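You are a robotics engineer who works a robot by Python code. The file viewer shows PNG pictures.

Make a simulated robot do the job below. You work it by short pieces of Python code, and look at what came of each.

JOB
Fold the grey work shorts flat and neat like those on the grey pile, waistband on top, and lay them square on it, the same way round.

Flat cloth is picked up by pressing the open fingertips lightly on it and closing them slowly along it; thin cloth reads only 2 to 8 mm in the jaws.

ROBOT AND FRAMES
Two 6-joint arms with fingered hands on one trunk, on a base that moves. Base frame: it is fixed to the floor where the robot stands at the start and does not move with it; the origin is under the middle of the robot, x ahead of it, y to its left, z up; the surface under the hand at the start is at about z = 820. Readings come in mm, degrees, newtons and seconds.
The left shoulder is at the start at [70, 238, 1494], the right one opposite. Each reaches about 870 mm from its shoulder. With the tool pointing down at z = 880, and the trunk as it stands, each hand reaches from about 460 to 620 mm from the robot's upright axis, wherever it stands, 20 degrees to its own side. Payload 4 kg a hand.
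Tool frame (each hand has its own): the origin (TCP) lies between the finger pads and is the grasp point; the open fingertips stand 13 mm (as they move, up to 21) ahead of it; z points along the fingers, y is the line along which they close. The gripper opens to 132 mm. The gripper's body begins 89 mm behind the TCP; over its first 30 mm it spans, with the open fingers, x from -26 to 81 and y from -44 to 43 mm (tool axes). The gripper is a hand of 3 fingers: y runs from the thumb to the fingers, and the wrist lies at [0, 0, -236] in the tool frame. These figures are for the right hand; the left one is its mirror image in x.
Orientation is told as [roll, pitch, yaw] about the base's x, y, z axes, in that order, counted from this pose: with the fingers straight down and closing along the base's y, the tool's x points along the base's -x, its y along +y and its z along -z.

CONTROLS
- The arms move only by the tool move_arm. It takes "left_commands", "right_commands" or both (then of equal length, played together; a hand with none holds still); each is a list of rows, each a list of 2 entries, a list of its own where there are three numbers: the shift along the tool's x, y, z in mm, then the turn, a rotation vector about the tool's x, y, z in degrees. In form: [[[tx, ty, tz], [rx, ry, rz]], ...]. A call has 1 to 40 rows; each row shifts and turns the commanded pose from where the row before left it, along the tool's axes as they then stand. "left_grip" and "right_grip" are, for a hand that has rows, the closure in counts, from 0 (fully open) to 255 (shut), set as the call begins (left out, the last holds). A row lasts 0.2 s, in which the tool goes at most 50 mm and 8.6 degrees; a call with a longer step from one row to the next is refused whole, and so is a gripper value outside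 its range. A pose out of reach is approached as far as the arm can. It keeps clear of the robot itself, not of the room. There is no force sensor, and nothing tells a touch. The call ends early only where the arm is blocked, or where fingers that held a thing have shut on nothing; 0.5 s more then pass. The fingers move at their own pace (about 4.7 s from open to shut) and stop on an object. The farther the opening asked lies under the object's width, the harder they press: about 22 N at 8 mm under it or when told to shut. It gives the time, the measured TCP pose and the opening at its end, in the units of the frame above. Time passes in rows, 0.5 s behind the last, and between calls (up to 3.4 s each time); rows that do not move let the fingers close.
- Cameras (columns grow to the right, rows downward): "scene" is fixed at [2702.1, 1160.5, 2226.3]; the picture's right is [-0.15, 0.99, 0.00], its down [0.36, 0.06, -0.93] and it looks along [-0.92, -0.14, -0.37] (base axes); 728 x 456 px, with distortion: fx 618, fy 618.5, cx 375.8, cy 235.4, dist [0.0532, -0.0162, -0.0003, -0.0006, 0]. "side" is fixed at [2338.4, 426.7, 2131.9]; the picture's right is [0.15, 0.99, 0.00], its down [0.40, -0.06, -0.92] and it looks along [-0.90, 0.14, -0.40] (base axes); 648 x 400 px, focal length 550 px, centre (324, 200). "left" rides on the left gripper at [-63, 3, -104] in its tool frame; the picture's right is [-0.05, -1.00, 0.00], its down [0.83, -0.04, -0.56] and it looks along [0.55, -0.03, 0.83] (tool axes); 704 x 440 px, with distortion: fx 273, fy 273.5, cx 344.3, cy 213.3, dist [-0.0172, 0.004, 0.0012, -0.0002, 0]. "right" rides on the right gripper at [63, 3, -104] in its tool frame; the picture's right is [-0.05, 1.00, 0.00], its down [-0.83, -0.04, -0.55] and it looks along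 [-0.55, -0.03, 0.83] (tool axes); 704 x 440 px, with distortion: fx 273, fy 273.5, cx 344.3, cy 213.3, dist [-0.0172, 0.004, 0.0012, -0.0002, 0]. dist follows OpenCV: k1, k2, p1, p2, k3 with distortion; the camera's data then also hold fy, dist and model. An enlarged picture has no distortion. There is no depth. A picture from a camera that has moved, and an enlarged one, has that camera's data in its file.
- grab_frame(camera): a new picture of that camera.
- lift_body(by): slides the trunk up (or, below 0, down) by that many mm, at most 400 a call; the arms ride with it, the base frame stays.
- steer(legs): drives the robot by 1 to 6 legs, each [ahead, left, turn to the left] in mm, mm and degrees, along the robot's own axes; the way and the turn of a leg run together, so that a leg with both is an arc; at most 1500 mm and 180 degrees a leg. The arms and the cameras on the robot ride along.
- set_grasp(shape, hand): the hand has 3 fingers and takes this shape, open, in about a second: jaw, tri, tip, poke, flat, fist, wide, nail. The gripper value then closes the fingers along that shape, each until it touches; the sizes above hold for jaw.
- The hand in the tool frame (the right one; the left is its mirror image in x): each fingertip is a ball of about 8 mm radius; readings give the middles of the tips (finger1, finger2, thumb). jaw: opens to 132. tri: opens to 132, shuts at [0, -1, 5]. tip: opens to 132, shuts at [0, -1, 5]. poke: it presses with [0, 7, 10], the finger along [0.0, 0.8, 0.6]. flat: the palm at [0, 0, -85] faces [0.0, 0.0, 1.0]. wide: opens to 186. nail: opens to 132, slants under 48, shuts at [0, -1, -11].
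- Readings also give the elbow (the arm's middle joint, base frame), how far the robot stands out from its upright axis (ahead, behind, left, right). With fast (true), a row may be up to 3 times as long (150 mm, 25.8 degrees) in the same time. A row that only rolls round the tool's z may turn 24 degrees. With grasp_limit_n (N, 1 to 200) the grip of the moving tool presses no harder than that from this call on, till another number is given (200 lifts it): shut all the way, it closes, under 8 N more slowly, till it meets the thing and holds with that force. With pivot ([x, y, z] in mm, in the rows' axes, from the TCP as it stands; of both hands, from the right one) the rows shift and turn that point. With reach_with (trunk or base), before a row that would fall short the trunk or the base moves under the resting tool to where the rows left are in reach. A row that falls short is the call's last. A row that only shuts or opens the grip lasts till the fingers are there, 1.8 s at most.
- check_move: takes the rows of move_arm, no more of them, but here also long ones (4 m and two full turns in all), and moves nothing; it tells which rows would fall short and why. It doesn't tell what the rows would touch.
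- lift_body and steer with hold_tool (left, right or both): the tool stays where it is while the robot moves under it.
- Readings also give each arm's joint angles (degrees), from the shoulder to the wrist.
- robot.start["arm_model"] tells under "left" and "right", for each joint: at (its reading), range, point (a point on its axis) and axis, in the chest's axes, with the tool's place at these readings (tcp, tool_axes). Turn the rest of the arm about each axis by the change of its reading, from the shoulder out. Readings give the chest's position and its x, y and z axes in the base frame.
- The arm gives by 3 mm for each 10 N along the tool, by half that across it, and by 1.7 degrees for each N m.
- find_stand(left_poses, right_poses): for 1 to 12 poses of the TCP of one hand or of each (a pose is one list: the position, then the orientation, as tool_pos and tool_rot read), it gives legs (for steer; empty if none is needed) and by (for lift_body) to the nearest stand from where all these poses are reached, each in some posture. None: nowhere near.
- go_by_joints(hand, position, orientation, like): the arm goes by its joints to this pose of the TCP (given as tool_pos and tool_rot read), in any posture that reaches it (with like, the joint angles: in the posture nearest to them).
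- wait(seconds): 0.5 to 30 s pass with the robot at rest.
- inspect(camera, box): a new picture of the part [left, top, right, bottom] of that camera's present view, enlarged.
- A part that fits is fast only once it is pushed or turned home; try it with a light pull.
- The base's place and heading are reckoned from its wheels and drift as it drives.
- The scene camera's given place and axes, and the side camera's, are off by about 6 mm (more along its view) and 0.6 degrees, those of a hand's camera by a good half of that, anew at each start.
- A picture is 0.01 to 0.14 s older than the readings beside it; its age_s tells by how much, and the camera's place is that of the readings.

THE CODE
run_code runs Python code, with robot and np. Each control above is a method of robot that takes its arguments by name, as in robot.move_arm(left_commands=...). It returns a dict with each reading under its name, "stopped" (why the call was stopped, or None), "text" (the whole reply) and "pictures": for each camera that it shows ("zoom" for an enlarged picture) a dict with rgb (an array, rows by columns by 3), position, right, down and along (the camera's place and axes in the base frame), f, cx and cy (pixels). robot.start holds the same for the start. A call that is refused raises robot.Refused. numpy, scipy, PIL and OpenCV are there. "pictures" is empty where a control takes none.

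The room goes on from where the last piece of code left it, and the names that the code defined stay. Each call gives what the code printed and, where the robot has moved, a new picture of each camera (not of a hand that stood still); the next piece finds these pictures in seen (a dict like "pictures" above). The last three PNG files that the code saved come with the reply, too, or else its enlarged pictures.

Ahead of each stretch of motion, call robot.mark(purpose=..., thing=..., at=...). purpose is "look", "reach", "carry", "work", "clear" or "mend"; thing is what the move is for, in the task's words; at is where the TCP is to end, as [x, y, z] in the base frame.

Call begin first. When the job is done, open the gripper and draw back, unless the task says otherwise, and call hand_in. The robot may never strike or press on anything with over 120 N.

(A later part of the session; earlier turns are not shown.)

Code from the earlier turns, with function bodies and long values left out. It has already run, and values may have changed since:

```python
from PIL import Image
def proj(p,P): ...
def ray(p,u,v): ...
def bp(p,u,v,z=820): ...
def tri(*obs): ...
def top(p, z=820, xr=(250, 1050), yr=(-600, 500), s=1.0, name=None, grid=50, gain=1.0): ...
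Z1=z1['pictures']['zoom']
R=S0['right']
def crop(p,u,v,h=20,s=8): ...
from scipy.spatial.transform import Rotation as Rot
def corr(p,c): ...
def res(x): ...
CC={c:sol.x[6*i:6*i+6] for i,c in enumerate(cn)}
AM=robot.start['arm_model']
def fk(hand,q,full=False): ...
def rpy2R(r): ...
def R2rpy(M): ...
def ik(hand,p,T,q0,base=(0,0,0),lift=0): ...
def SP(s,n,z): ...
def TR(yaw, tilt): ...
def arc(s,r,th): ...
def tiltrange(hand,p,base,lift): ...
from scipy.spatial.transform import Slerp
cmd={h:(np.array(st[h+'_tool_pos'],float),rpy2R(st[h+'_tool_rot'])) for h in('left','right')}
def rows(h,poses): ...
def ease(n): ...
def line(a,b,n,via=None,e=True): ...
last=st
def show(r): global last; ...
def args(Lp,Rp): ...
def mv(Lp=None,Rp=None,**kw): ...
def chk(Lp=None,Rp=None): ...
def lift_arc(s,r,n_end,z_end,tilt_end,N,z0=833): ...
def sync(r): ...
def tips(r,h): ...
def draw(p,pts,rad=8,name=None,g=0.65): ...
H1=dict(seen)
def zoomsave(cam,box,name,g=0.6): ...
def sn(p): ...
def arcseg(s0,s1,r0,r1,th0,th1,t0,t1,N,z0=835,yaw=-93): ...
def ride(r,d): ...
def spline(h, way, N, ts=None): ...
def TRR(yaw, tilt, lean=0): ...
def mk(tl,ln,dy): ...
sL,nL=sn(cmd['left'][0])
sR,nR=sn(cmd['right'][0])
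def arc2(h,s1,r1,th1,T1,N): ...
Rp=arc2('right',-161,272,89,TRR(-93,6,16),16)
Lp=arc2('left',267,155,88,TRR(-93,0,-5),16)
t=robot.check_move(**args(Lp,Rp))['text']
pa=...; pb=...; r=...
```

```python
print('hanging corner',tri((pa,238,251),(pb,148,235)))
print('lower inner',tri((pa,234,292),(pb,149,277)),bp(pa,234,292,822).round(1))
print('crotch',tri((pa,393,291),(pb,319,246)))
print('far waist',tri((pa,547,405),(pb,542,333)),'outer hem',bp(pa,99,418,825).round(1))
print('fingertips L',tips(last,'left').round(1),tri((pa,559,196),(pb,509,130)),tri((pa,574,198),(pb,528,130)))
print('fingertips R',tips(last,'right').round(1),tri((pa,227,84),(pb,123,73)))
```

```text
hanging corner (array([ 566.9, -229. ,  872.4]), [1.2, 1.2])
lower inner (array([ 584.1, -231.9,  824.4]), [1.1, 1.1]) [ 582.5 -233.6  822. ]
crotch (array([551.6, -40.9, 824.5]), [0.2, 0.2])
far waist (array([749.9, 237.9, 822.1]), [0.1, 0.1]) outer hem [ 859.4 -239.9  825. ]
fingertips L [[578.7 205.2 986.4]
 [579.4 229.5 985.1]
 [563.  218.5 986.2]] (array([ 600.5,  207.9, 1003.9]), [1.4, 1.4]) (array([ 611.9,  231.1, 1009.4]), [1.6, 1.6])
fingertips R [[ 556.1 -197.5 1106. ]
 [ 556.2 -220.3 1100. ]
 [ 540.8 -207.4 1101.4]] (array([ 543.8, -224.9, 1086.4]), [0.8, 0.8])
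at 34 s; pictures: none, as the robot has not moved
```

```python
robot.mark(purpose='work',thing='lay the near half of the shorts on the far half',at=[814,-223,845])
ts=[3,4.5,6.5,9.5,12,15]
def yR(x): return -209-(x-549)*0.052
def yL(x): return 218-(x-572)*0.052
Rp=spline('right',[([543,yR(543),1076],TRR(-93,7,14)),([560,yR(560),1062],TRR(-93,7,12)),([595,yR(595),1044],TRR(-93,7,9)),([648,yR(648),1000],TRR(-93,6,4)),([692,yR(692),958],TRR(-93,4,0)),([747,yR(747)-4,912],TRR(-93,1,0))],15,ts)
Lp=spline('left',[([567,yL(567),962],TRR(-93,0,-5)),([583,yL(583),950],TRR(-93,0,-4)),([616,yL(616),932],TRR(-93,-2,-3)),([668,yL(668),890],TRR(-93,-6,-1)),([708,yL(708),856],TRR(-93,-11,0)),([718,yL(718)+2,847],TRR(-93,-15,0))],15,ts)
print([round(float(np.linalg.norm(a[0]-b[0]))) for a,b in zip(Lp,Rp)])
t=robot.check_move(**args(Lp,Rp))['text'];print(t)
if t.startswith('every'):
    r=mv(Lp,Rp)
    pa=corr(zoomsave('scene',[70,280,250,392],'a.png'),CC['scene']);pb=corr(zoomsave('side',[35,285,215,400],'b.png'),CC['side'])
    Image.fromarray((255*(seen['right']['rgb']/255.)**0.5).astype(np.uint8)).save('c.png') if False else None
```

```text
[443, 443, 443, 442, 442, 442, 442, 442, 442, 441, 441, 440, 439, 439, 441]
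every row is in reach
left fingertips at the last pose, as now bent (base frame): [[722.0, 201.0, 841.0], [723.0, 225.0, 841.0], [708.0, 214.0, 846.0]]
right fingertips at the last pose, as now bent (base frame): [[753.0, -212.0, 908.0], [751.0, -236.0, 908.0], [737.0, -223.0, 907.0]]
t 38.1 stopped None base [233.7, 17.7, 0.3] chest [239.6, 15.1, 1494.3]
  left [718.2, 212.8, 846.7] [-14.7, -0.2, -92.9] err [ 0.2  0.4 -0.3] open 0.0 [[-12.0, 6.8, 4.8], [12.1, 5.8, 3.6], [0.5, -9.5, 4.0]] [33.8, -4.1, 0.0, 29.5, -3.4, -77.8, 0.8]
  right [746.6, -223.1, 912.2] [1.1, -0.4, -92.8] err [-0.4  0.2  0.2] open 0.0 [[11.3, 6.1, 5.1], [-12.3, 6.8, 4.8], [0.2, -9.1, 5.1]] [16.3, 0.1, 0.0, 70.9, -0.4, -86.0, 3.0]
at 39 s; pictures: scene, right, left, side, a.png, b.png
```

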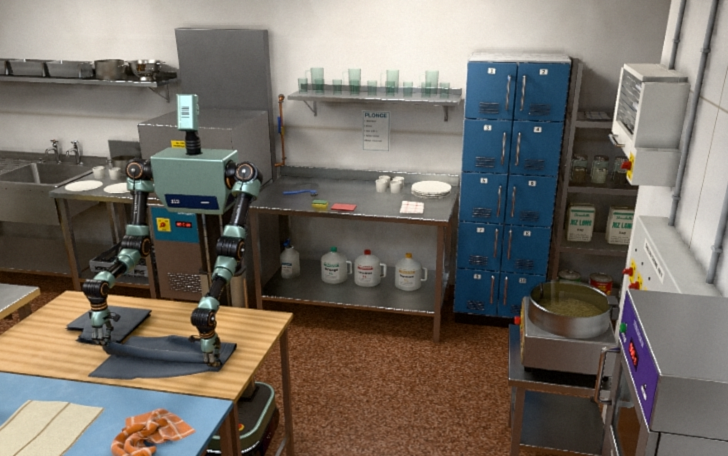

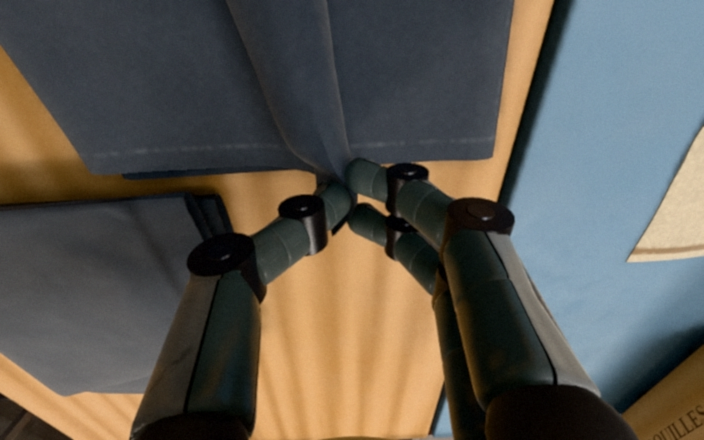

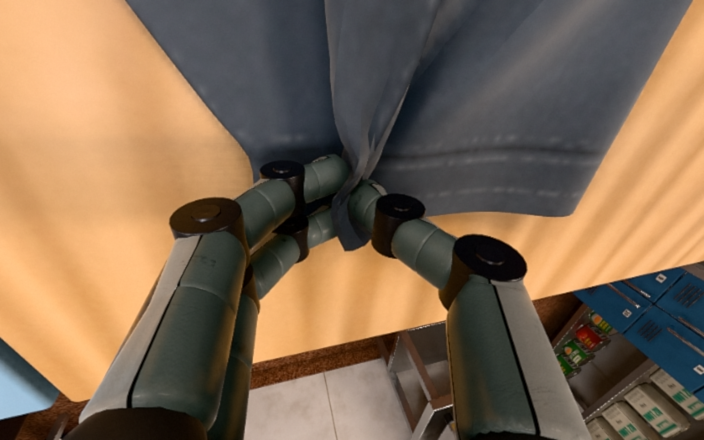

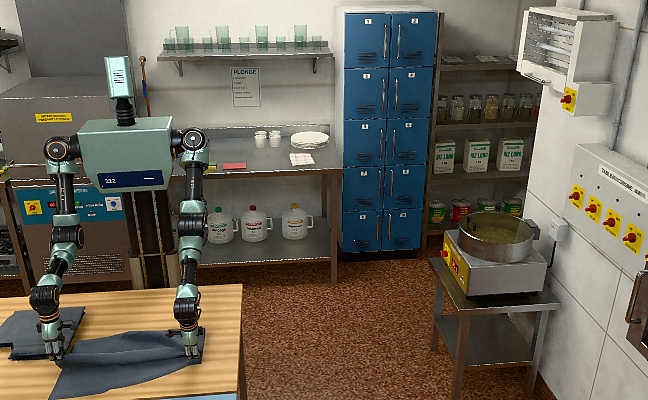

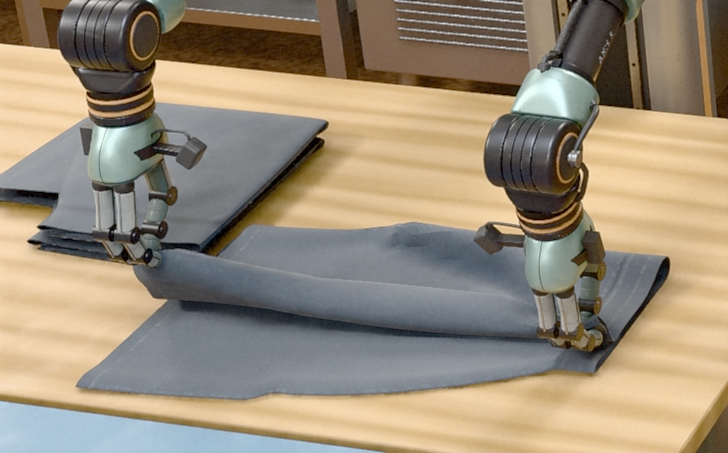

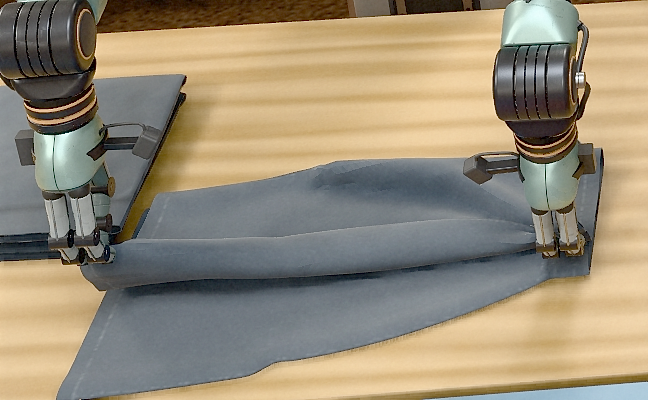

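```python
r=robot.lift_body(by=-120,hold_tool='both');show(r)
Rp=spline('right',[([790,-226,876],TR(-93,-2)),([824,-225,848],TR(-93,-6))],7)
Lp=spline('left',[([719,212.5,846],TR(-93,-20)),([720,212,845],TR(-93,-25))],7)
t=robot.check_move(**args(Lp,Rp))['text'];print(t)
if t.startswith('every'):
    r=mv(Lp,Rp)
    pa=corr(zoomsave('scene',[70,290,250,400],'a.png'),CC['scene']);pb=corr(zoomsave('side',[35,285,215,400],'b.png'),CC['side'])
    top(pa,z=828,xr=(500,920),yr=(-320,320),s=1.6,name='t0.png',gain=1.6)
```

```text
t 41.1 stopped None base [233.7, 17.7, 0.3] chest [238.8, 15.1, 1375.1]
  left [717.4, 212.5, 848.3] [-14.6, -0.2, -92.9] err [-0.6  0.1  1.3] open 0.0 [[-12.0, 6.8, 4.8], [12.1, 5.8, 3.6], [0.5, -9.5, 4.0]] [23.3, -5.5, 0.0, 69.3, -5.2, -107.1, -1.2]
  right [746.0, -223.2, 913.1] [1.1, 0.1, -92.8] err [-1.   0.1  1.1] open 0.0 [[11.3, 6.1, 5.1], [-12.3, 6.8, 4.8], [0.2, -9.1, 5.1]] [17.3, 0.4, 0.0, 91.3, 0.5, -107.4, 3.0]
every row is in reach
left fingertips at the last pose, as now bent (base frame): [[723.0, 200.0, 838.0], [724.0, 224.0, 839.0], [710.0, 213.0, 846.0]]
right fingertips at the last pose, as now bent (base frame): [[829.0, -213.0, 843.0], [828.0, -237.0, 843.0], [814.0, -225.0, 845.0]]
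t 43.1 stopped None base [233.7, 17.7, 0.3] chest [240.4, 15.2, 1375.2]
  left [720.2, 212.0, 845.6] [-24.8, 0.0, -92.8] err [0.2 0.  0.6] open 0.0 [[-11.6, 6.3, 4.6], [12.1, 5.8, 3.6], [0.5, -7.8, 3.8]] [33.3, -5.0, 0.0, 50.6, -4.1, -108.6, 0.2]
  right [824.0, -223.8, 848.0] [-6.3, 0.3, -92.8] err [0.  1.2 0. ] open 0.0 [[12.2, 5.3, 5.3], [-12.3, 6.8, 4.8], [0.2, -9.1, 5.1]] [40.1, 0.6, 0.0, 43.7, 1.0, -89.8, 2.6]
at 44 s; pictures: scene, right, left, side, a.png, b.png, t0.png
```

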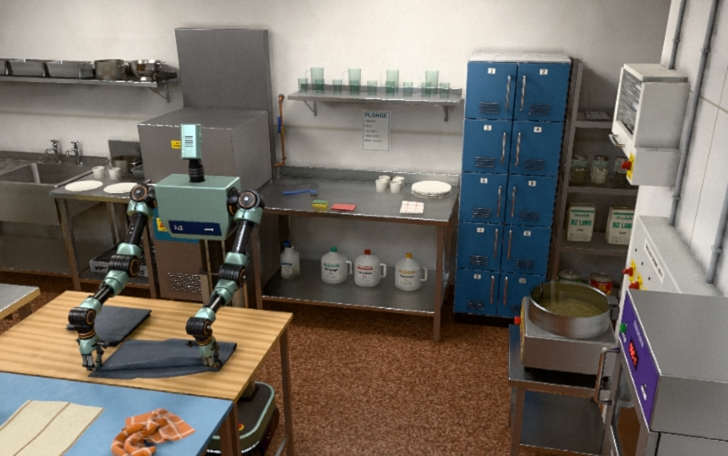

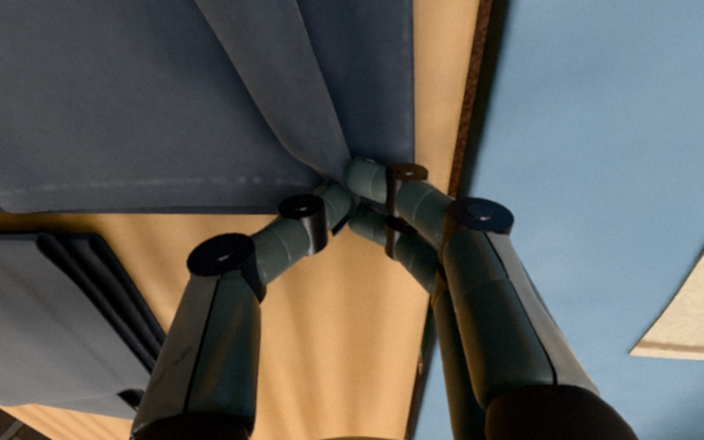

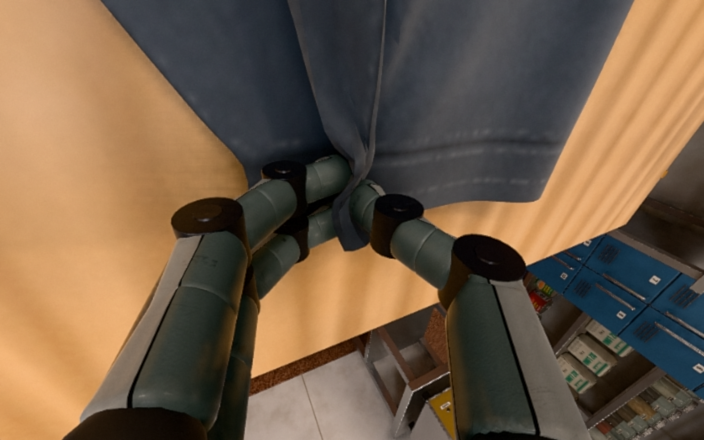

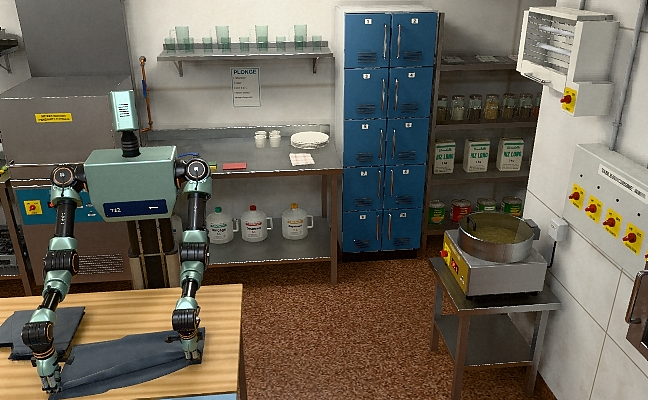

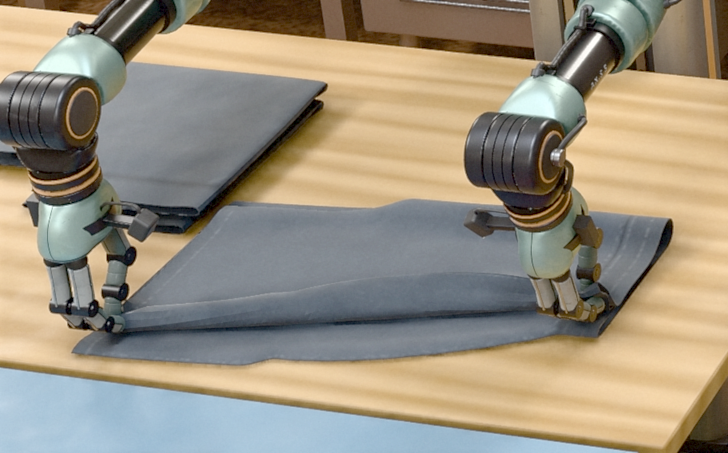

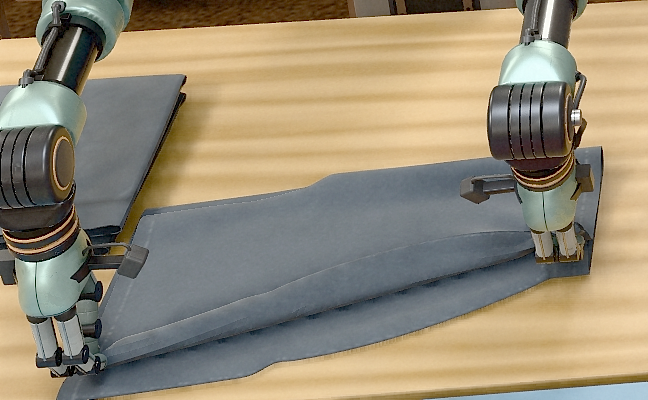

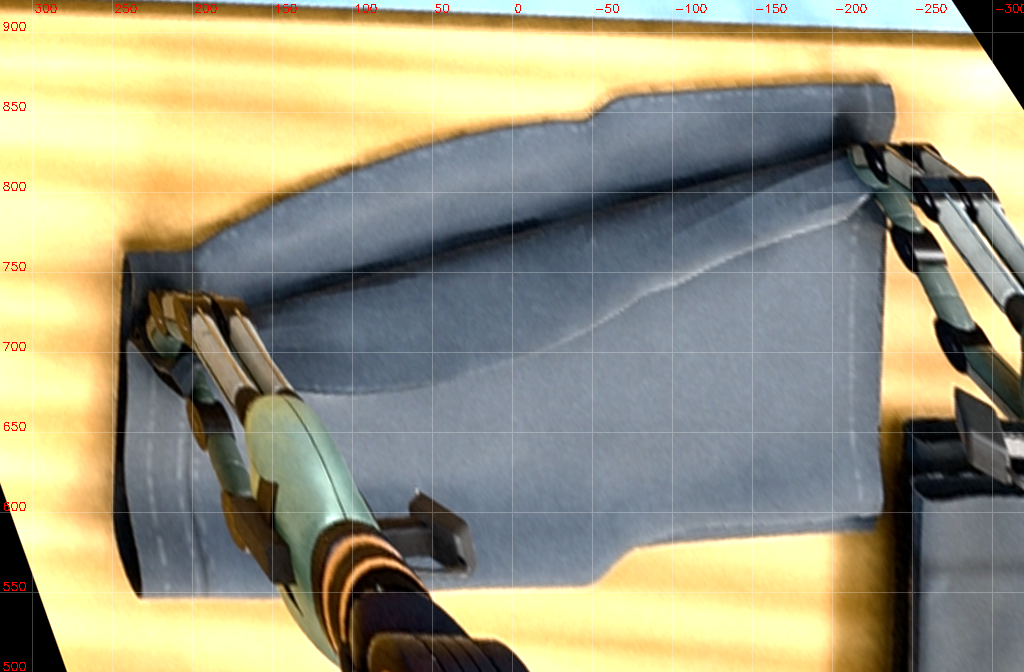

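```python
robot.mark(purpose='clear',thing='side edge of the shorts',at=[862,-226,885])
ts=[6,9,12]
Rp=spline('right',[([838,-225,848],TR(-93,-3)),([862,-226,851],TR(-93,3)),([872,-226,885],TR(-93,6))],12,ts)
Lp=spline('left',[([734,211,849],TR(-93,-16)),([760,210,853],TR(-93,-7)),([770,209,888],TR(-93,0))],12,ts)
t=robot.check_move(**args(Lp,Rp))['text'];print(t)
if t.startswith('every'):
    r=mv(Lp,Rp,left_grip=190,right_grip=190)
    pa=corr(zoomsave('scene',[70,290,250,400],'a.png'),CC['scene']);pb=corr(zoomsave('side',[35,285,215,400],'b.png'),CC['side'])
    top(pa,z=828,xr=(500,920),yr=(-320,320),s=1.6,name='t0.png',gain=1.6)
```

```text
every row is in reach
left fingertips at the last pose, as now bent (base frame): [[775.0, 197.0, 884.0], [776.0, 221.0, 885.0], [762.0, 210.0, 885.0]]
right fingertips at the last pose, as now bent (base frame): [[877.0, -214.0, 881.0], [877.0, -238.0, 881.0], [863.0, -226.0, 880.0]]
t 46.4 stopped None base [233.7, 17.7, 0.3] chest [239.0, 15.2, 1375.2]
  left [768.9, 209.1, 888.2] [0.1, -0.1, -93.0] err [-1.1  0.1  0.2] open 34.6 [[-12.3, 25.0, 5.0], [12.3, 25.3, 4.7], [0.6, -26.2, 4.0]] [21.8, -6.4, 0.0, 79.9, -5.9, -101.6, -2.1]
  right [871.0, -225.9, 885.5] [5.9, 0.2, -92.8] err [-1.   0.1  0.5] open 34.8 [[12.5, 26.1, 4.7], [-11.5, 24.9, 5.0], [0.4, -26.6, 3.7]] [38.1, 0.5, 0.0, 53.9, 0.3, -85.9, 2.7]
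at 46 s; pictures: scene, right, left, side, a.png, b.png, t0.png
```

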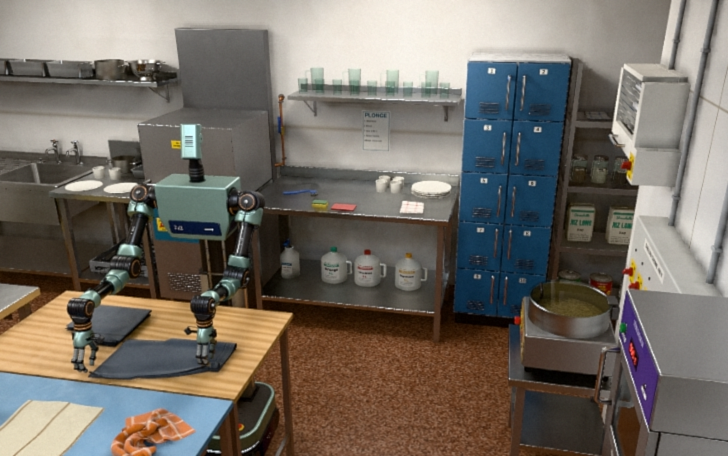

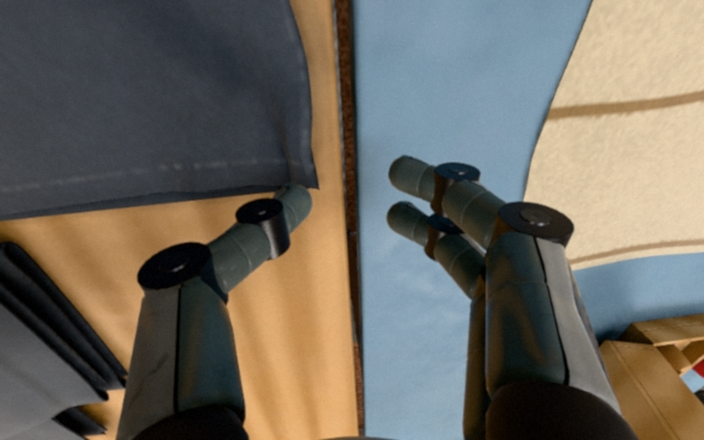

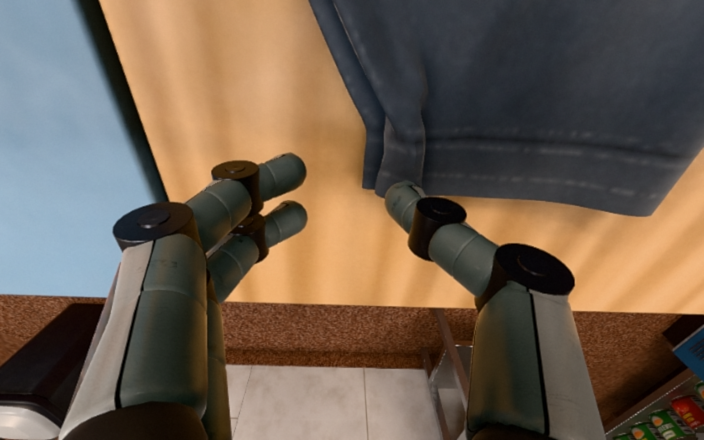

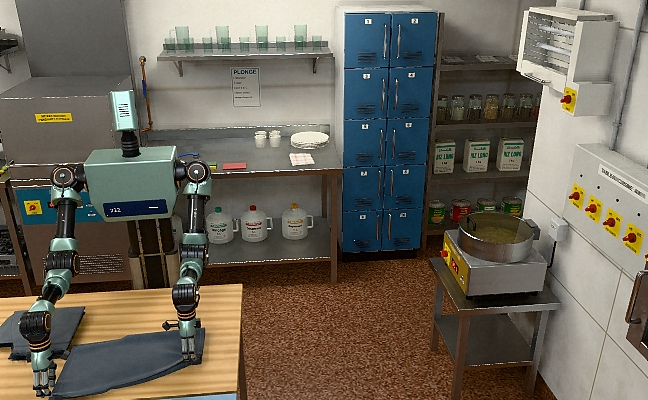

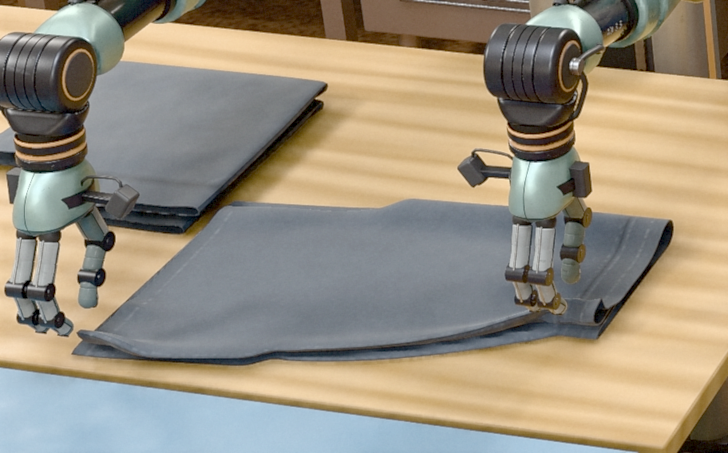

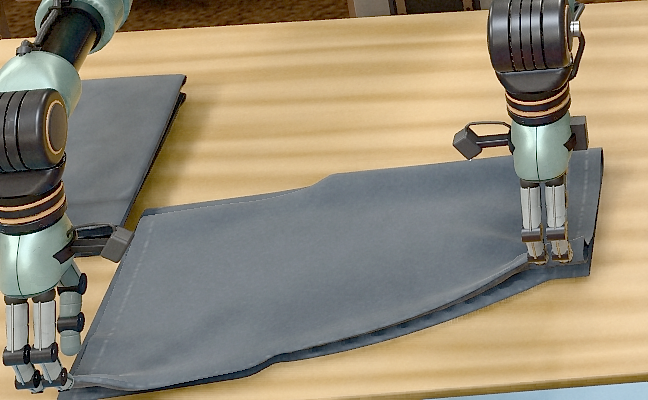

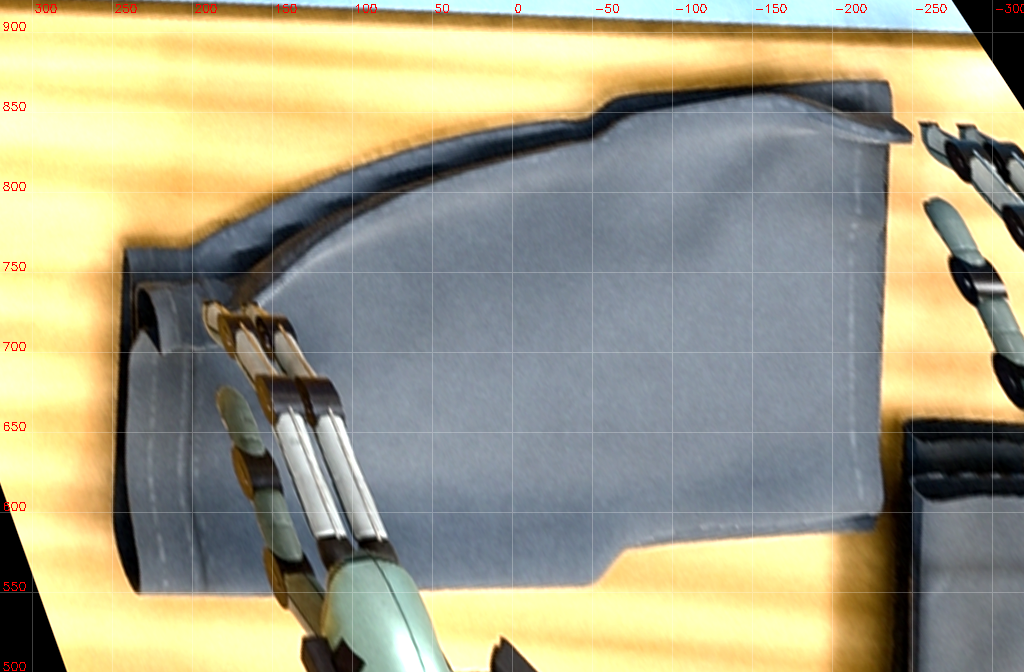

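```python
pl=zoomsave('left',[290,60,520,230],'a.png',0.5);pa2=zoomsave('scene',[185,335,245,380],'b.png',0.5);pb2=zoomsave('side',[160,330,215,375],'c.png',0.5)
```

```text
at 46 s; pictures: a.png, b.png, c.png
```

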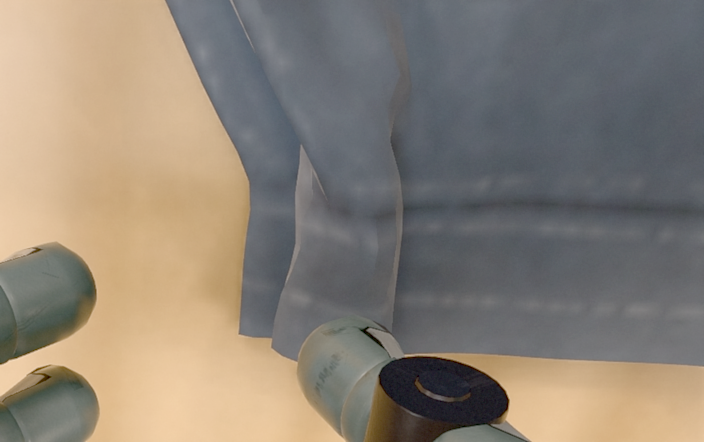

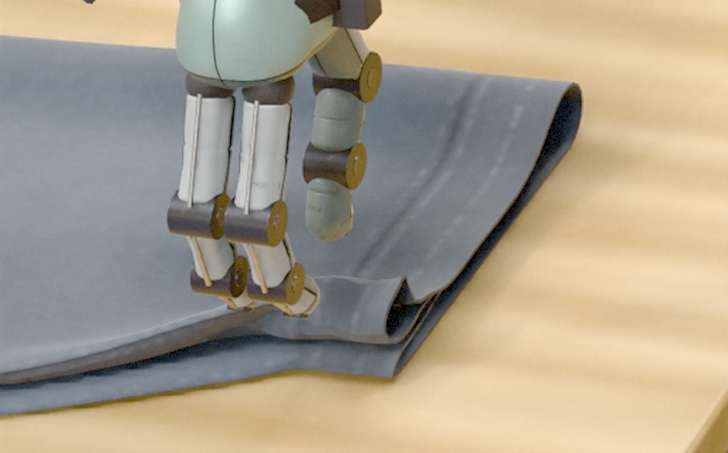

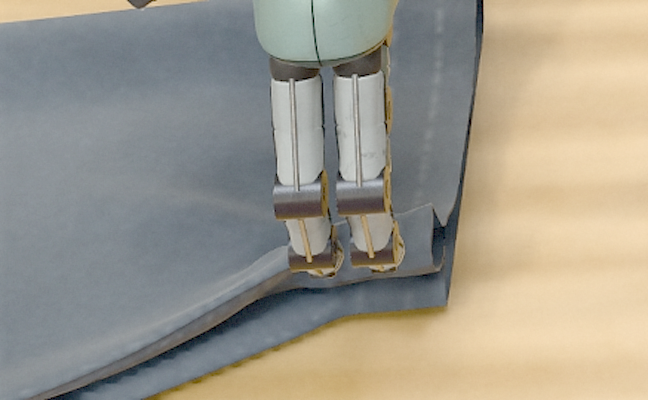

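```python
import re
def basepose():
    c=np.array(last['chest position']);A=np.array(last['chest axes']);return c,A.T
def fkw(h,q):
    c,A=basepose();p,T=fk(h,q);return c+A@p,A@T
print(fkw('right',last['right_joint angles'])[0],last['right_tool_pos'])
sync(last)
for h in('right',):
  for q1 in(0,10,20,30,40,50):
    q4=75;poses=[];qs=[]
    q0=np.array(last[h+'_joint angles'])
    qa=np.array([q1,0,0,q4,0,-min(100,q1+q4),0.])
    for t in np.linspace(0.2,1,5):poses.append(fkw(h,q0+(qa-q0)*t));qs.append(0)
    for q2 in range(-2,-24,-2):
        q=qa.copy();q[1]=q2;poses.append(fkw(h,q));qs.append(q2)
    t=robot.check_move(**{h+'_commands':rows(h,poses)})['text'].split('\n')[0]
    m=re.search(r'\(row (\d+): ([^;]*)',t)
    print(h,q1,(qs[int(m.group(1))-1],m.group(2)) if m else t[:60])
```

```text
[ 868.46979795 -225.39907681  887.91440126] [871.0, -225.9, 885.5]
t 46.4 stopped None base [233.7, 17.7, 0.3] chest [239.0, 15.2, 1375.2]
  left [768.9, 209.1, 888.2] [0.1, -0.1, -93.0] err [0. 0. 0.] open 34.6 [[-12.3, 25.0, 5.0], [12.3, 25.3, 4.7], [0.6, -26.2, 4.0]] [21.8, -6.4, 0.0, 79.9, -5.9, -101.6, -2.1]
  right [871.0, -225.9, 885.5] [5.9, 0.2, -92.8] err [0. 0. 0.] open 34.8 [[12.5, 26.1, 4.7], [-11.5, 24.9, 5.0], [0.4, -26.6, 3.7]] [38.1, 0.5, 0.0, 53.9, 0.3, -85.9, 2.7]
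right 0 (-12, "the arm would meet the robot's body")
right 10 (-10, "the arm would meet the robot's body")
right 20 (-12, "the arm would meet the robot's body")
right 30 (-14, "the arm would meet the robot's body")
right 40 (-16, "the arm would meet the robot's body")
right 50 (-20, "the arm would meet the robot's body")
at 46 s; pictures: scene, side
```

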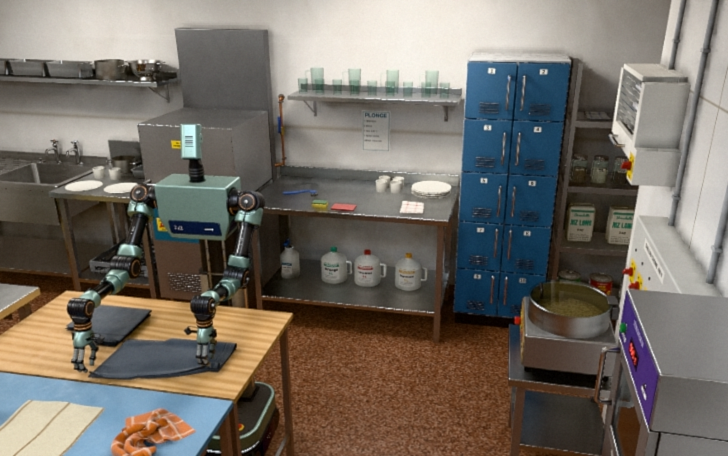

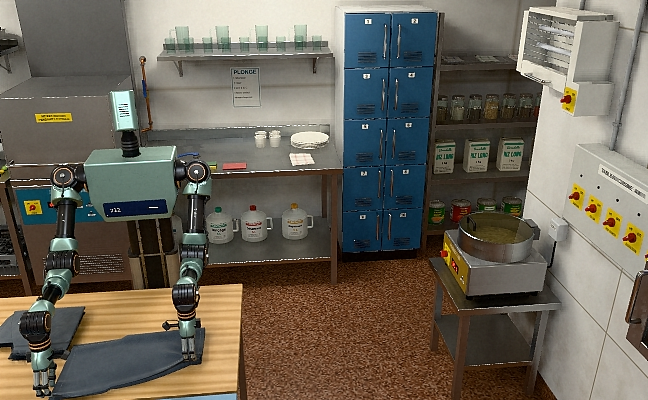

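```python
pa3=corr(zoomsave('scene',[150,200,290,330],'a.png',0.5),CC['scene']);pb3=corr(zoomsave('side',[70,190,230,310],'b.png',0.5),CC['side'])
def rod(a,t):
    K=np.array([[0,-a[2],a[1]],[a[2],0,-a[0]],[-a[1],a[0],0]]);return np.eye(3)+np.sin(t)*K+(1-np.cos(t))*K@K
MD={}
for h in AM:
    m=AM[h];idx=[0,1,3,4,5,6]
    MD[h]=dict(ax=[np.array(m['axis'][i])/np.linalg.norm(m['axis'][i]) for i in idx],pt=[np.array(m['point'][i]) for i in idx],at=np.array(m['at'])[idx],rg=np.array(m['range'])[idx],tcp=np.array(m['tcp']),T=np.array(m['tool_axes']).T)
def fk6(h,q):
    m=MD[h];Rm=np.eye(3);t=np.zeros(3);P=[];A=[]
    for i in range(6):
        P.append(Rm@m['pt'][i]+t);A.append(Rm@m['ax'][i]);Ri=rod(m['ax'][i],np.radians(q[i]-m['at'][i]))
        t=t+Rm@(m['pt'][i]-Ri@m['pt'][i]);Rm=Rm@Ri
    return Rm@m['tcp']+t,Rm@m['T'],np.array(P),np.array(A)
def ik6(h,p,T,B,q0=None):
    # B=(x,y,heading,lift); no limits applied
    Rb=rod([0,0,1],np.radians(B[2]));o=np.array([B[0],B[1],1494.1+B[3]])
    pc=Rb.T@(p-o)-[2,0,2];Tc=Rb.T@T
    q=np.array([20,0,70,0,-80,0.]) if q0 is None else np.array(q0,float)
    for it in range(40):
        pp,TT,P,A=fk6(h,q);E=Tc@TT.T;w=0.5*np.array([E[2,1]-E[1,2],E[0,2]-E[2,0],E[1,0]-E[0,1]])
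        s=np.linalg.norm(w);w=w*(np.arctan2(s,(np.trace(E)-1)/2)/s if s>1e-9 else 1)
        e=np.r_[pc-pp,200*w]
        if np.linalg.norm(e)<0.05:break
        J=np.vstack([np.cross(A,pp-P).T,200*A.T]);d=np.degrees(np.linalg.solve(J.T@J+25*np.eye(6),J.T@e))
        q+=d*min(1,20/np.abs(d).max());q[2]=max(q[2],3)
    return q,np.linalg.norm(e),(P+[2,0,2])@Rb.T+o
def lim2(q1): return np.interp(q1,[-40,10,20,30,40,50,60],[-8,-9,-11,-13,-15,-18.5,-22])
def marg(h,q,e):
    return min(2*(q[1]-lim2(q[0])),(q[2]-15)/2,142-q[2],113-abs(q[4]),160-abs(q[3]),168-abs(q[5]),q[0]+60)-(e if e>0.5 else 0)
print(ik6('right',*cmd['right'],(237,15,0.2,-119))[:2],last['right_joint angles'])
```

```text
(array([ 38.9160821 ,   0.52107579,  51.42444718,   0.33142597,
       -84.59963944,   2.6935377 ]), np.float64(0.006693938373538431)) [38.1, 0.5, 0.0, 53.9, 0.3, -85.9, 2.7]
at 46 s; pictures: a.png, b.png
```

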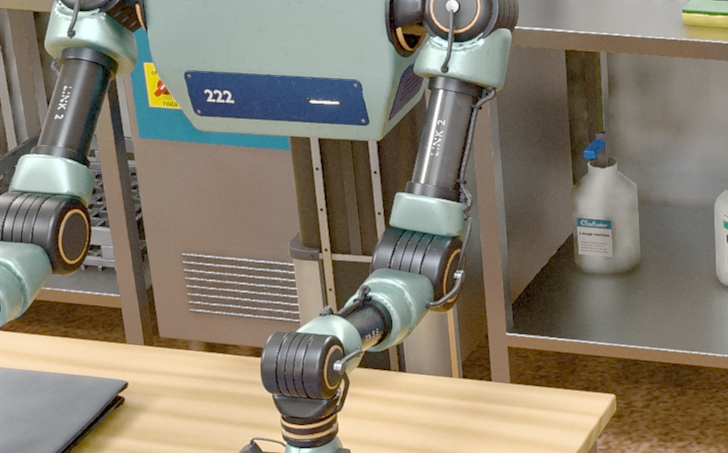

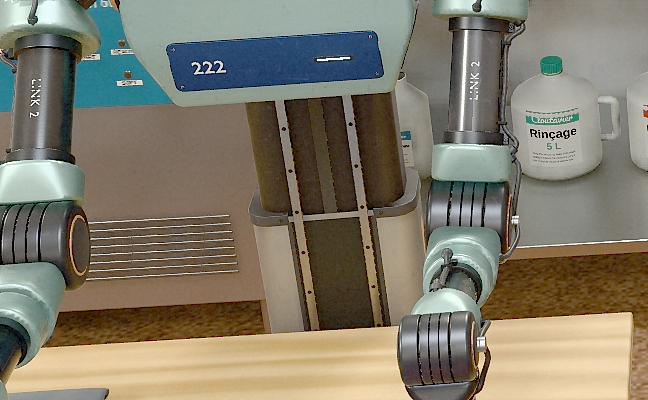

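```python
print('rail',tri((pa3,326,254),(pb3,297,218)),tri((pa3,321,210),(pb3,290,172)),tri((pa3,377,176),(pb3,352,122)))
from scipy.optimize import minimize
def seg(a,b,c,d):
    t=np.linspace(0,1,12)[:,None];A=a+(b-a)*t;B=c+(d-c)*t;return np.linalg.norm(A[:,None]-B[None],axis=-1).min()
def armclear(PL,PR,pL,pR):
    l=[(PL[2],PL[4],50),(PL[4],PL[4]+(pL-PL[4])*0.6,50)];r=[(PR[2],PR[4],50),(PR[4],PR[4]+(pR-PR[4])*0.6,50)]
    return min(seg(a,b,c,d)-ra-rb for a,b,ra in l for c,d,rb in r)
def mastclear(B):
    Rb=rod([0,0,1],np.radians(B[2]));o=np.array([B[0],B[1],0]);c=[o+Rb@np.array([-75,s*110,0]) for s in(-1,1)]
    return min(249+(p[1]-393)*0.05-p[0] for p in c)
pNear=np.array([583.,-33,836]);pFar=np.array([812.,-43,836])
def ev(x,order,verbose=False):
    B=x[:4];al,l1,l2=x[4:7]
    if order=='R': TL=TRR(-3,0,l1);TRt=TRR(-3,al,l2);pl_,pr_=pNear,pFar+[0,0,15]
    else: TL=TRR(-3,-al,l2);TRt=TRR(-3,0,l1);pl_,pr_=pNear+[0,0,15],pFar
    ql,el,PL=ik6('left',pl_,TL,B,[20,0,70,0,-80,70]);qr,er,PR=ik6('right',pr_,TRt,B,[40,0,40,0,-80,-70])
    m=[marg('left',ql,el),marg('right',qr,er),armclear(PL,PR,pl_,pr_)/8,(mastclear(B)-15)/5,-B[3]/10+3]
    if verbose:print(order,np.round(x),np.round(m,1),ql.round(),qr.round(),PL[4].round(),PR[4].round())
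    return min(m)
for order,x0 in(('R',[190,-360,25,-200,55,-3,-10]),('L',[200,-200,28,-150,50,-3,-10])):
  for amax in(45,60):
    f=lambda x:-ev(x,order)+max(0,x[4]-amax)+max(0,abs(x[5])-5)+0.5*max(0,abs(x[6])-20)
    best=None
    for k in range(2):
        s=minimize(f,x0 if best is None else best.x,method='Nelder-Mead',options=dict(maxfev=500,initial_simplex=np.vstack([x0 if best is None else best.x]*8)+np.vstack([np.zeros(7),np.diag([-30,40,6,40,-8,3,8])])))
        best=s
    ev(best.x,order,True)
```

```text
rail (array([184., -26., 963.]), [1.6, 1.6]) (array([ 184.5,  -26.3, 1029.5]), [0.9, 0.9]) (array([ 176.1,   55.5, 1086.1]), [3.1, 3.1])
R [ 175. -437.   28. -241.   45.   -5.  -10.] [ 5.4  5.4 16.4  5.4 27.1] [  25.   -9.   87.   -6. -108.   61.] [ 53. -16.  26.  23. -44. -57.] [ 562.  -32. 1071.] [ 763. -205. 1016.]
R [ 165. -430.   26. -236.   56.   -5.  -13.] [ 6.3  5.9 16.3  8.  26.6] [  25.   -9.   86.   -6. -107.   62.] [ 49. -15.  27.  39. -35. -71.] [ 562.  -32. 1071.] [ 749. -230.  981.]
L [ 182. -261.   26. -222.   46.   -6.  -20.] [ 7.4  6.4 20.   6.4 25.2] [  10.   -5.   93.   45. -100.   80.] [ 56. -16.  28. -13. -81. -46.] [ 511.  130. 1006.] [ 789.  -42. 1071.]
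L [ 167. -209.   27. -174.   60.   -5.    6.] [ 9.2  9.2 15.9  9.4 20.4] [  38.  -10.   33.   44. -104.   63.] [ 49. -10.  33. -10. -79. -51.] [619. 169. 968.] [ 791.  -42. 1071.]
at 46 s; pictures: none, as the robot has not moved
```

```python
c1=corr(Z1,CC['scene'])
print('table near right',bp(c1,50,75).round())
Rc=corr(R,CC['R']);print('table far right',bp(Rc,55,285).round())
pR=H1['right']
for z in(250,300,350):print('base rim',z,[bp(pR,u,v,z).round() for u,v in[(135,35),(160,68),(195,77),(272,68)]])
print('sign',bp(pR,303,365,600).round(),bp(pR,303,365,0).round())
pa4=corr(zoomsave('scene',[0,180,300,400],'a.png',0.5),CC['scene']);pb4=corr(zoomsave('side',[0,190,260,350],'b.png',0.5),CC['side'])
pa5=corr(zoomsave('scene',[190,340,340,456],'c.png',0.5),CC['scene'])
```

```text
table near right [ 205. -762.  820.]
table far right [ 856. -797.  820.]
base rim 250 [array([-213.,  -82.,  250.]), array([-187., -153.,  250.]), array([-111., -181.,  250.]), array([  82., -182.,  250.])]
base rim 300 [array([-181.,  -86.,  300.]), array([-157., -151.,  300.]), array([ -85., -178.,  300.]), array([  94., -179.,  300.])]
base rim 350 [array([-149.,  -89.,  350.]), array([-127., -150.,  350.]), array([ -60., -174.,  350.]), array([ 106., -175.,  350.])]
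sign [  76. -862.  600.] [ -209. -1991.     0.]
at 46 s; pictures: a.png, b.png, c.png
```

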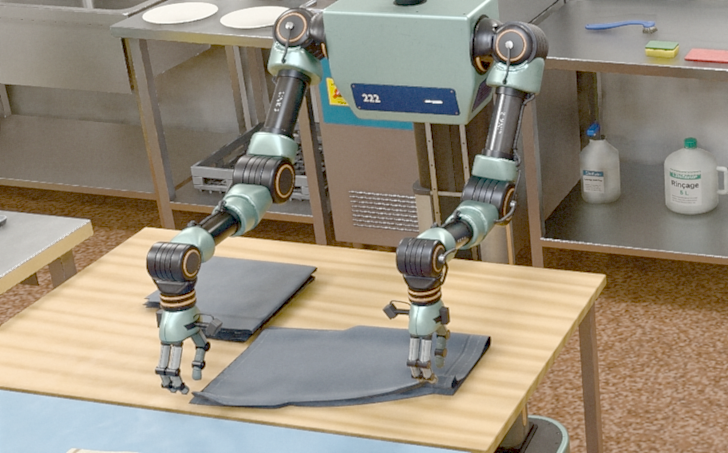

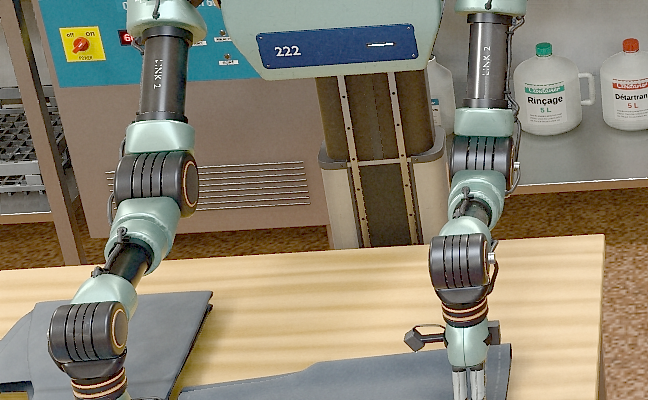

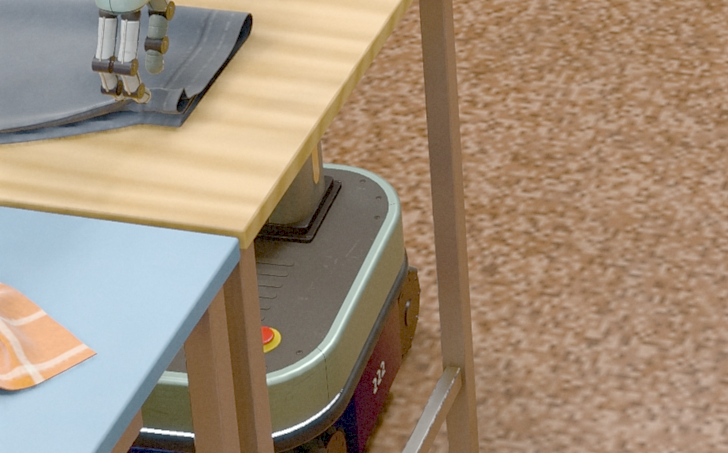

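```python
def both(pl_,TL,pr_,TRt,B,q=None):
    ql,el,PL=ik6('left',pl_,TL,B,[20,0,70,0,-80,50] if q is None else q[0]);qr,er,PR=ik6('right',pr_,TRt,B,[40,0,40,0,-80,-40] if q is None else q[1])
    return np.array([marg('left',ql,el),marg('right',qr,er),armclear(PL,PR,pl_,pr_)/8]),(ql,qr)
print('S1',[(B,both(pNear,TRR(-3,0,0),np.array([820,-490,885.]),TR(-93,6),B)[0].round(1)) for B in[(175,-245,0,-119),(175,-245,3,-119),(175,-260,5,-119)]])
for B in[(175,-245,26,-200),(175,-245,26,-170),(175,-245,24,-200),(175,-235,26,-220),(175,-235,24,-220)]:
  for al,l2 in[(45,-15),(52,-10),(52,0)]:
    m,q=both(pNear+[0,0,18],TRR(-3,-al,l2),pFar,TRR(-3,0,-2),B);print(B,al,l2,m.round(1),q[0].round(),q[1].round())
```

```text
S1 [((175, -245, 0, -119), array([ 7.7, 15.3, 45. ])), ((175, -245, 3, -119), array([ 0.2, 18.3, 44.7])), ((175, -260, 5, -119), array([ 0.8, 20.2, 45.1]))]
(175, -245, 26, -200) 45 -15 [ 2.1 -5.7 19.7] [  13.   -9.   86.   39. -102.   77.] [ 60. -13.  17.  -8. -77. -48.]
(175, -245, 26, -200) 52 -10 [ 8.6 -5.7 19.1] [  18.   -6.   76.   47. -104.   77.] [ 60. -13.  17.  -8. -77. -48.]
(175, -245, 26, -200) 52 0 [ 2.4 -5.7 17.2] [  26.   -8.   65.   43. -111.   74.] [ 60. -13.  17.  -8. -77. -48.]
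(175, -245, 26, -170) 45 -15 [  3.2 -25.6  19.4] [ 13.  -8.  81.  39. -98.  74.] [ 62. -12.   8.  -8. -69. -47.]
(175, -245, 26, -170) 52 -10 [  9.9 -25.6  18.8] [  18.   -6.   70.   46. -101.   72.] [ 62. -12.   8.  -8. -69. -47.]
(175, -245, 26, -170) 52 0 [  6.7 -25.6  16.9] [  27.   -7.   58.   42. -106.   70.] [ 62. -12.   8.  -8. -69. -47.]
(175, -245, 24, -200) 45 -15 [  6.4 -11.1  19.6] [  12.   -6.   88.   42. -101.   79.] [ 57. -15.  23.  -9. -80. -48.]
(175, -245, 24, -200) 52 -10 [  9.1 -11.1  19. ] [  17.   -4.   78.   49. -104.   78.] [ 57. -15.  23.  -9. -80. -48.]
(175, -245, 24, -200) 52 0 [  2.4 -11.1  17.1] [  24.   -5.   67.   45. -111.   76.] [ 57. -15.  23.  -9. -80. -48.]
(175, -235, 26, -220) 45 -15 [-2.1  6.8 19.8] [  12.  -11.   90.   38. -105.   79.] [ 56. -13.  29.  -8. -84. -50.]
(175, -235, 26, -220) 52 -10 [ 5.3  6.8 19.2] [  17.   -8.   80.   46. -107.   80.] [ 56. -13.  29.  -8. -84. -50.]
(175, -235, 26, -220) 52 0 [-0.2  6.8 17.2] [  25.   -9.   69.   42. -113.   77.] [ 56. -13.  29.  -8. -84. -50.]
(175, -235, 24, -220) 45 -15 [ 2.4 -2.1 19.8] [  11.   -8.   92.   40. -104.   81.] [ 65. -14.  11.  -7. -75. -48.]
(175, -235, 24, -220) 52 -10 [ 6.8 -2.1 19.2] [  16.   -5.   83.   48. -106.   81.] [ 65. -14.  11.  -7. -75. -48.]
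(175, -235, 24, -220) 52 0 [-0.1 -2.1 17.2] [  23.   -7.   72.   45. -113.   79.] [ 65. -14.  11.  -7. -75. -48.]
at 46 s; pictures: none, as the robot has not moved
```

```python
for B in[(178,-245,26,-235),(178,-235,26,-235),(178,-225,26,-220),(178,-245,27,-240)]:
  for al,l2 in[(50,-12),(55,-12),(50,-18)]:
    m,q=both(pNear+[0,0,18],TRR(-3,-al,l2),pFar,TRR(-3,0,-2),B);print(B,al,l2,m.round(1),q[0].round(),q[1].round())
S2=(178,-238,26,-232)
# turn phase with the trunk back up
def pair(c,yaw,half=114.5):
    d=rod([0,0,1],np.radians(yaw))@np.array([half,0,0]);return c-d,c+d
def turnpath(x,N):
    out=[];Rb=rod([0,0,1],np.radians(S2[2]));o=np.array([S2[0],S2[1],0])
    c0=np.array([697.5,-38,1076]);c1=o+Rb@np.array([x[0],0,1140.]);
    for u in np.arange(0,N+1)/N:
        b=4*u*(1-u);yaw=-3+(S2[2]-90+3)*u
        c=c0+(c1-c0)*u+Rb@np.array([x[1],x[2],0])*b;c[2]=1076+64*min(1,u*2)
        a,bb=pair(c,yaw)
        out.append((a+[0,0,9*(1-u)],TRR(yaw,-52+(x[3]+52)*u+x[4]*b,-12+(-x[5]+12)*u+x[6]*b),bb-[0,0,9*(1-u)],TRR(yaw,x[3]*u+x[7]*b,-2+(x[5]+2)*u+x[8]*b)))
    return out
def evp(path,B,verbose=False):
    q=None;M=[]
    for pl_,TL,pr_,TRt in path:
        m,q=both(pl_,TL,pr_,TRt,B,q);M.append(m)
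        if verbose:print(pl_.round(),pr_.round(),m.round(1),q[0].round(),q[1].round())
    return np.min(M)
evp(turnpath([760,0,0,35,0,5,0,0,0],6),S2[:3]+(0,),True)
```

```text
(178, -245, 26, -235) 50 -12 [ 5.3  7.3 19.4] [  16.   -7.   86.   46. -108.   82.] [ 57. -14.  30.  -9. -86. -49.]
(178, -245, 26, -235) 55 -12 [ 6.5  7.3 19.7] [  17.   -5.   82.   52. -107.   82.] [ 57. -14.  30.  -9. -86. -49.]
(178, -245, 26, -235) 50 -18 [ 5.7  7.3 20.5] [  12.   -6.   91.   47. -103.   82.] [ 57. -14.  30.  -9. -86. -49.]
(178, -235, 26, -235) 50 -12 [ 2.9 10.2 19.4] [  15.   -9.   87.   44. -108.   82.] [ 54. -13.  35.  -9. -88. -50.]
(178, -235, 26, -235) 55 -12 [ 6.5 10.2 19.7] [  16.   -7.   83.   51. -107.   82.] [ 54. -13.  35.  -9. -88. -50.]
(178, -235, 26, -235) 50 -18 [ 2.2 10.2 20.5] [  11.   -8.   92.   46. -103.   82.] [ 54. -13.  35.  -9. -88. -50.]
(178, -225, 26, -220) 50 -12 [ 0.1 10.7 19.4] [  14.  -10.   85.   42. -106.   80.] [ 52. -12.  36.  -9. -87. -51.]
(178, -225, 26, -220) 55 -12 [ 4.6 10.7 19.7] [  15.   -8.   82.   49. -105.   80.] [ 52. -12.  36.  -9. -87. -51.]
(178, -225, 26, -220) 50 -18 [-0.8 10.7 20.5] [  10.   -9.   90.   44. -101.   80.] [ 52. -12.  36.  -9. -87. -51.]
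(178, -245, 27, -240) 50 -12 [ 3.9 10.  19.4] [  17.   -8.   86.   45. -109.   82.] [ 54. -13.  35.  -9. -89. -49.]
(178, -245, 27, -240) 55 -12 [ 5.5 10.  19.7] [  18.   -6.   82.   51. -107.   82.] [ 54. -13.  35.  -9. -89. -49.]
(178, -245, 27, -240) 50 -18 [ 3.3 10.  20.5] [  12.   -8.   91.   46. -104.   82.] [ 54. -13.  35.  -9. -89. -49.]
[ 583.  -32. 1085.] [ 812.  -44. 1067.] [ 6.1  9.1 19.6] [  16.   -7.   84.   47. -107.   81.] [ 54. -13.  33.  -9. -87. -50.]
[ 613.   10. 1105.] [ 836.  -42. 1090.] [-1.4  9.4 19.3] [  28.   -9.   77.   32. -114.   71.] [ 57. -10.  34.  -2. -86. -42.]
[ 647.   52. 1125.] [ 857.  -39. 1113.] [-2.7 11.9 19. ] [  38.  -12.   70.   16. -116.   57.] [ 56.  -9.  39.   2. -86. -34.]
[ 684.   92. 1144.] [ 875.  -35. 1136.] [ 1.8 15.3 18.7] [  44.  -14.   65.    2. -111.   42.] [ 54.  -8.  46.   4. -85. -25.]
[ 724.  130. 1143.] [ 889.  -28. 1137.] [ 4.9 17.6 18.4] [  46.  -15.   61.   -7. -100.   28.] [ 51.  -8.  50.   4. -80. -16.]
[ 766.  165. 1142.] [ 901.  -19. 1138.] [ 6.  17.7 18.2] [ 46. -14.  60. -10. -85.  16.] [ 48.  -9.  54.   0. -74.  -6.]
[ 811.  198. 1140.] [ 911.   -8. 1140.] [11.  11.  18.2] [ 45. -11.  56.  -7. -67.   5.] [ 45. -11.  56.  -7. -67.   5.]
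at 46 s; pictures: none, as the robot has not moved
```

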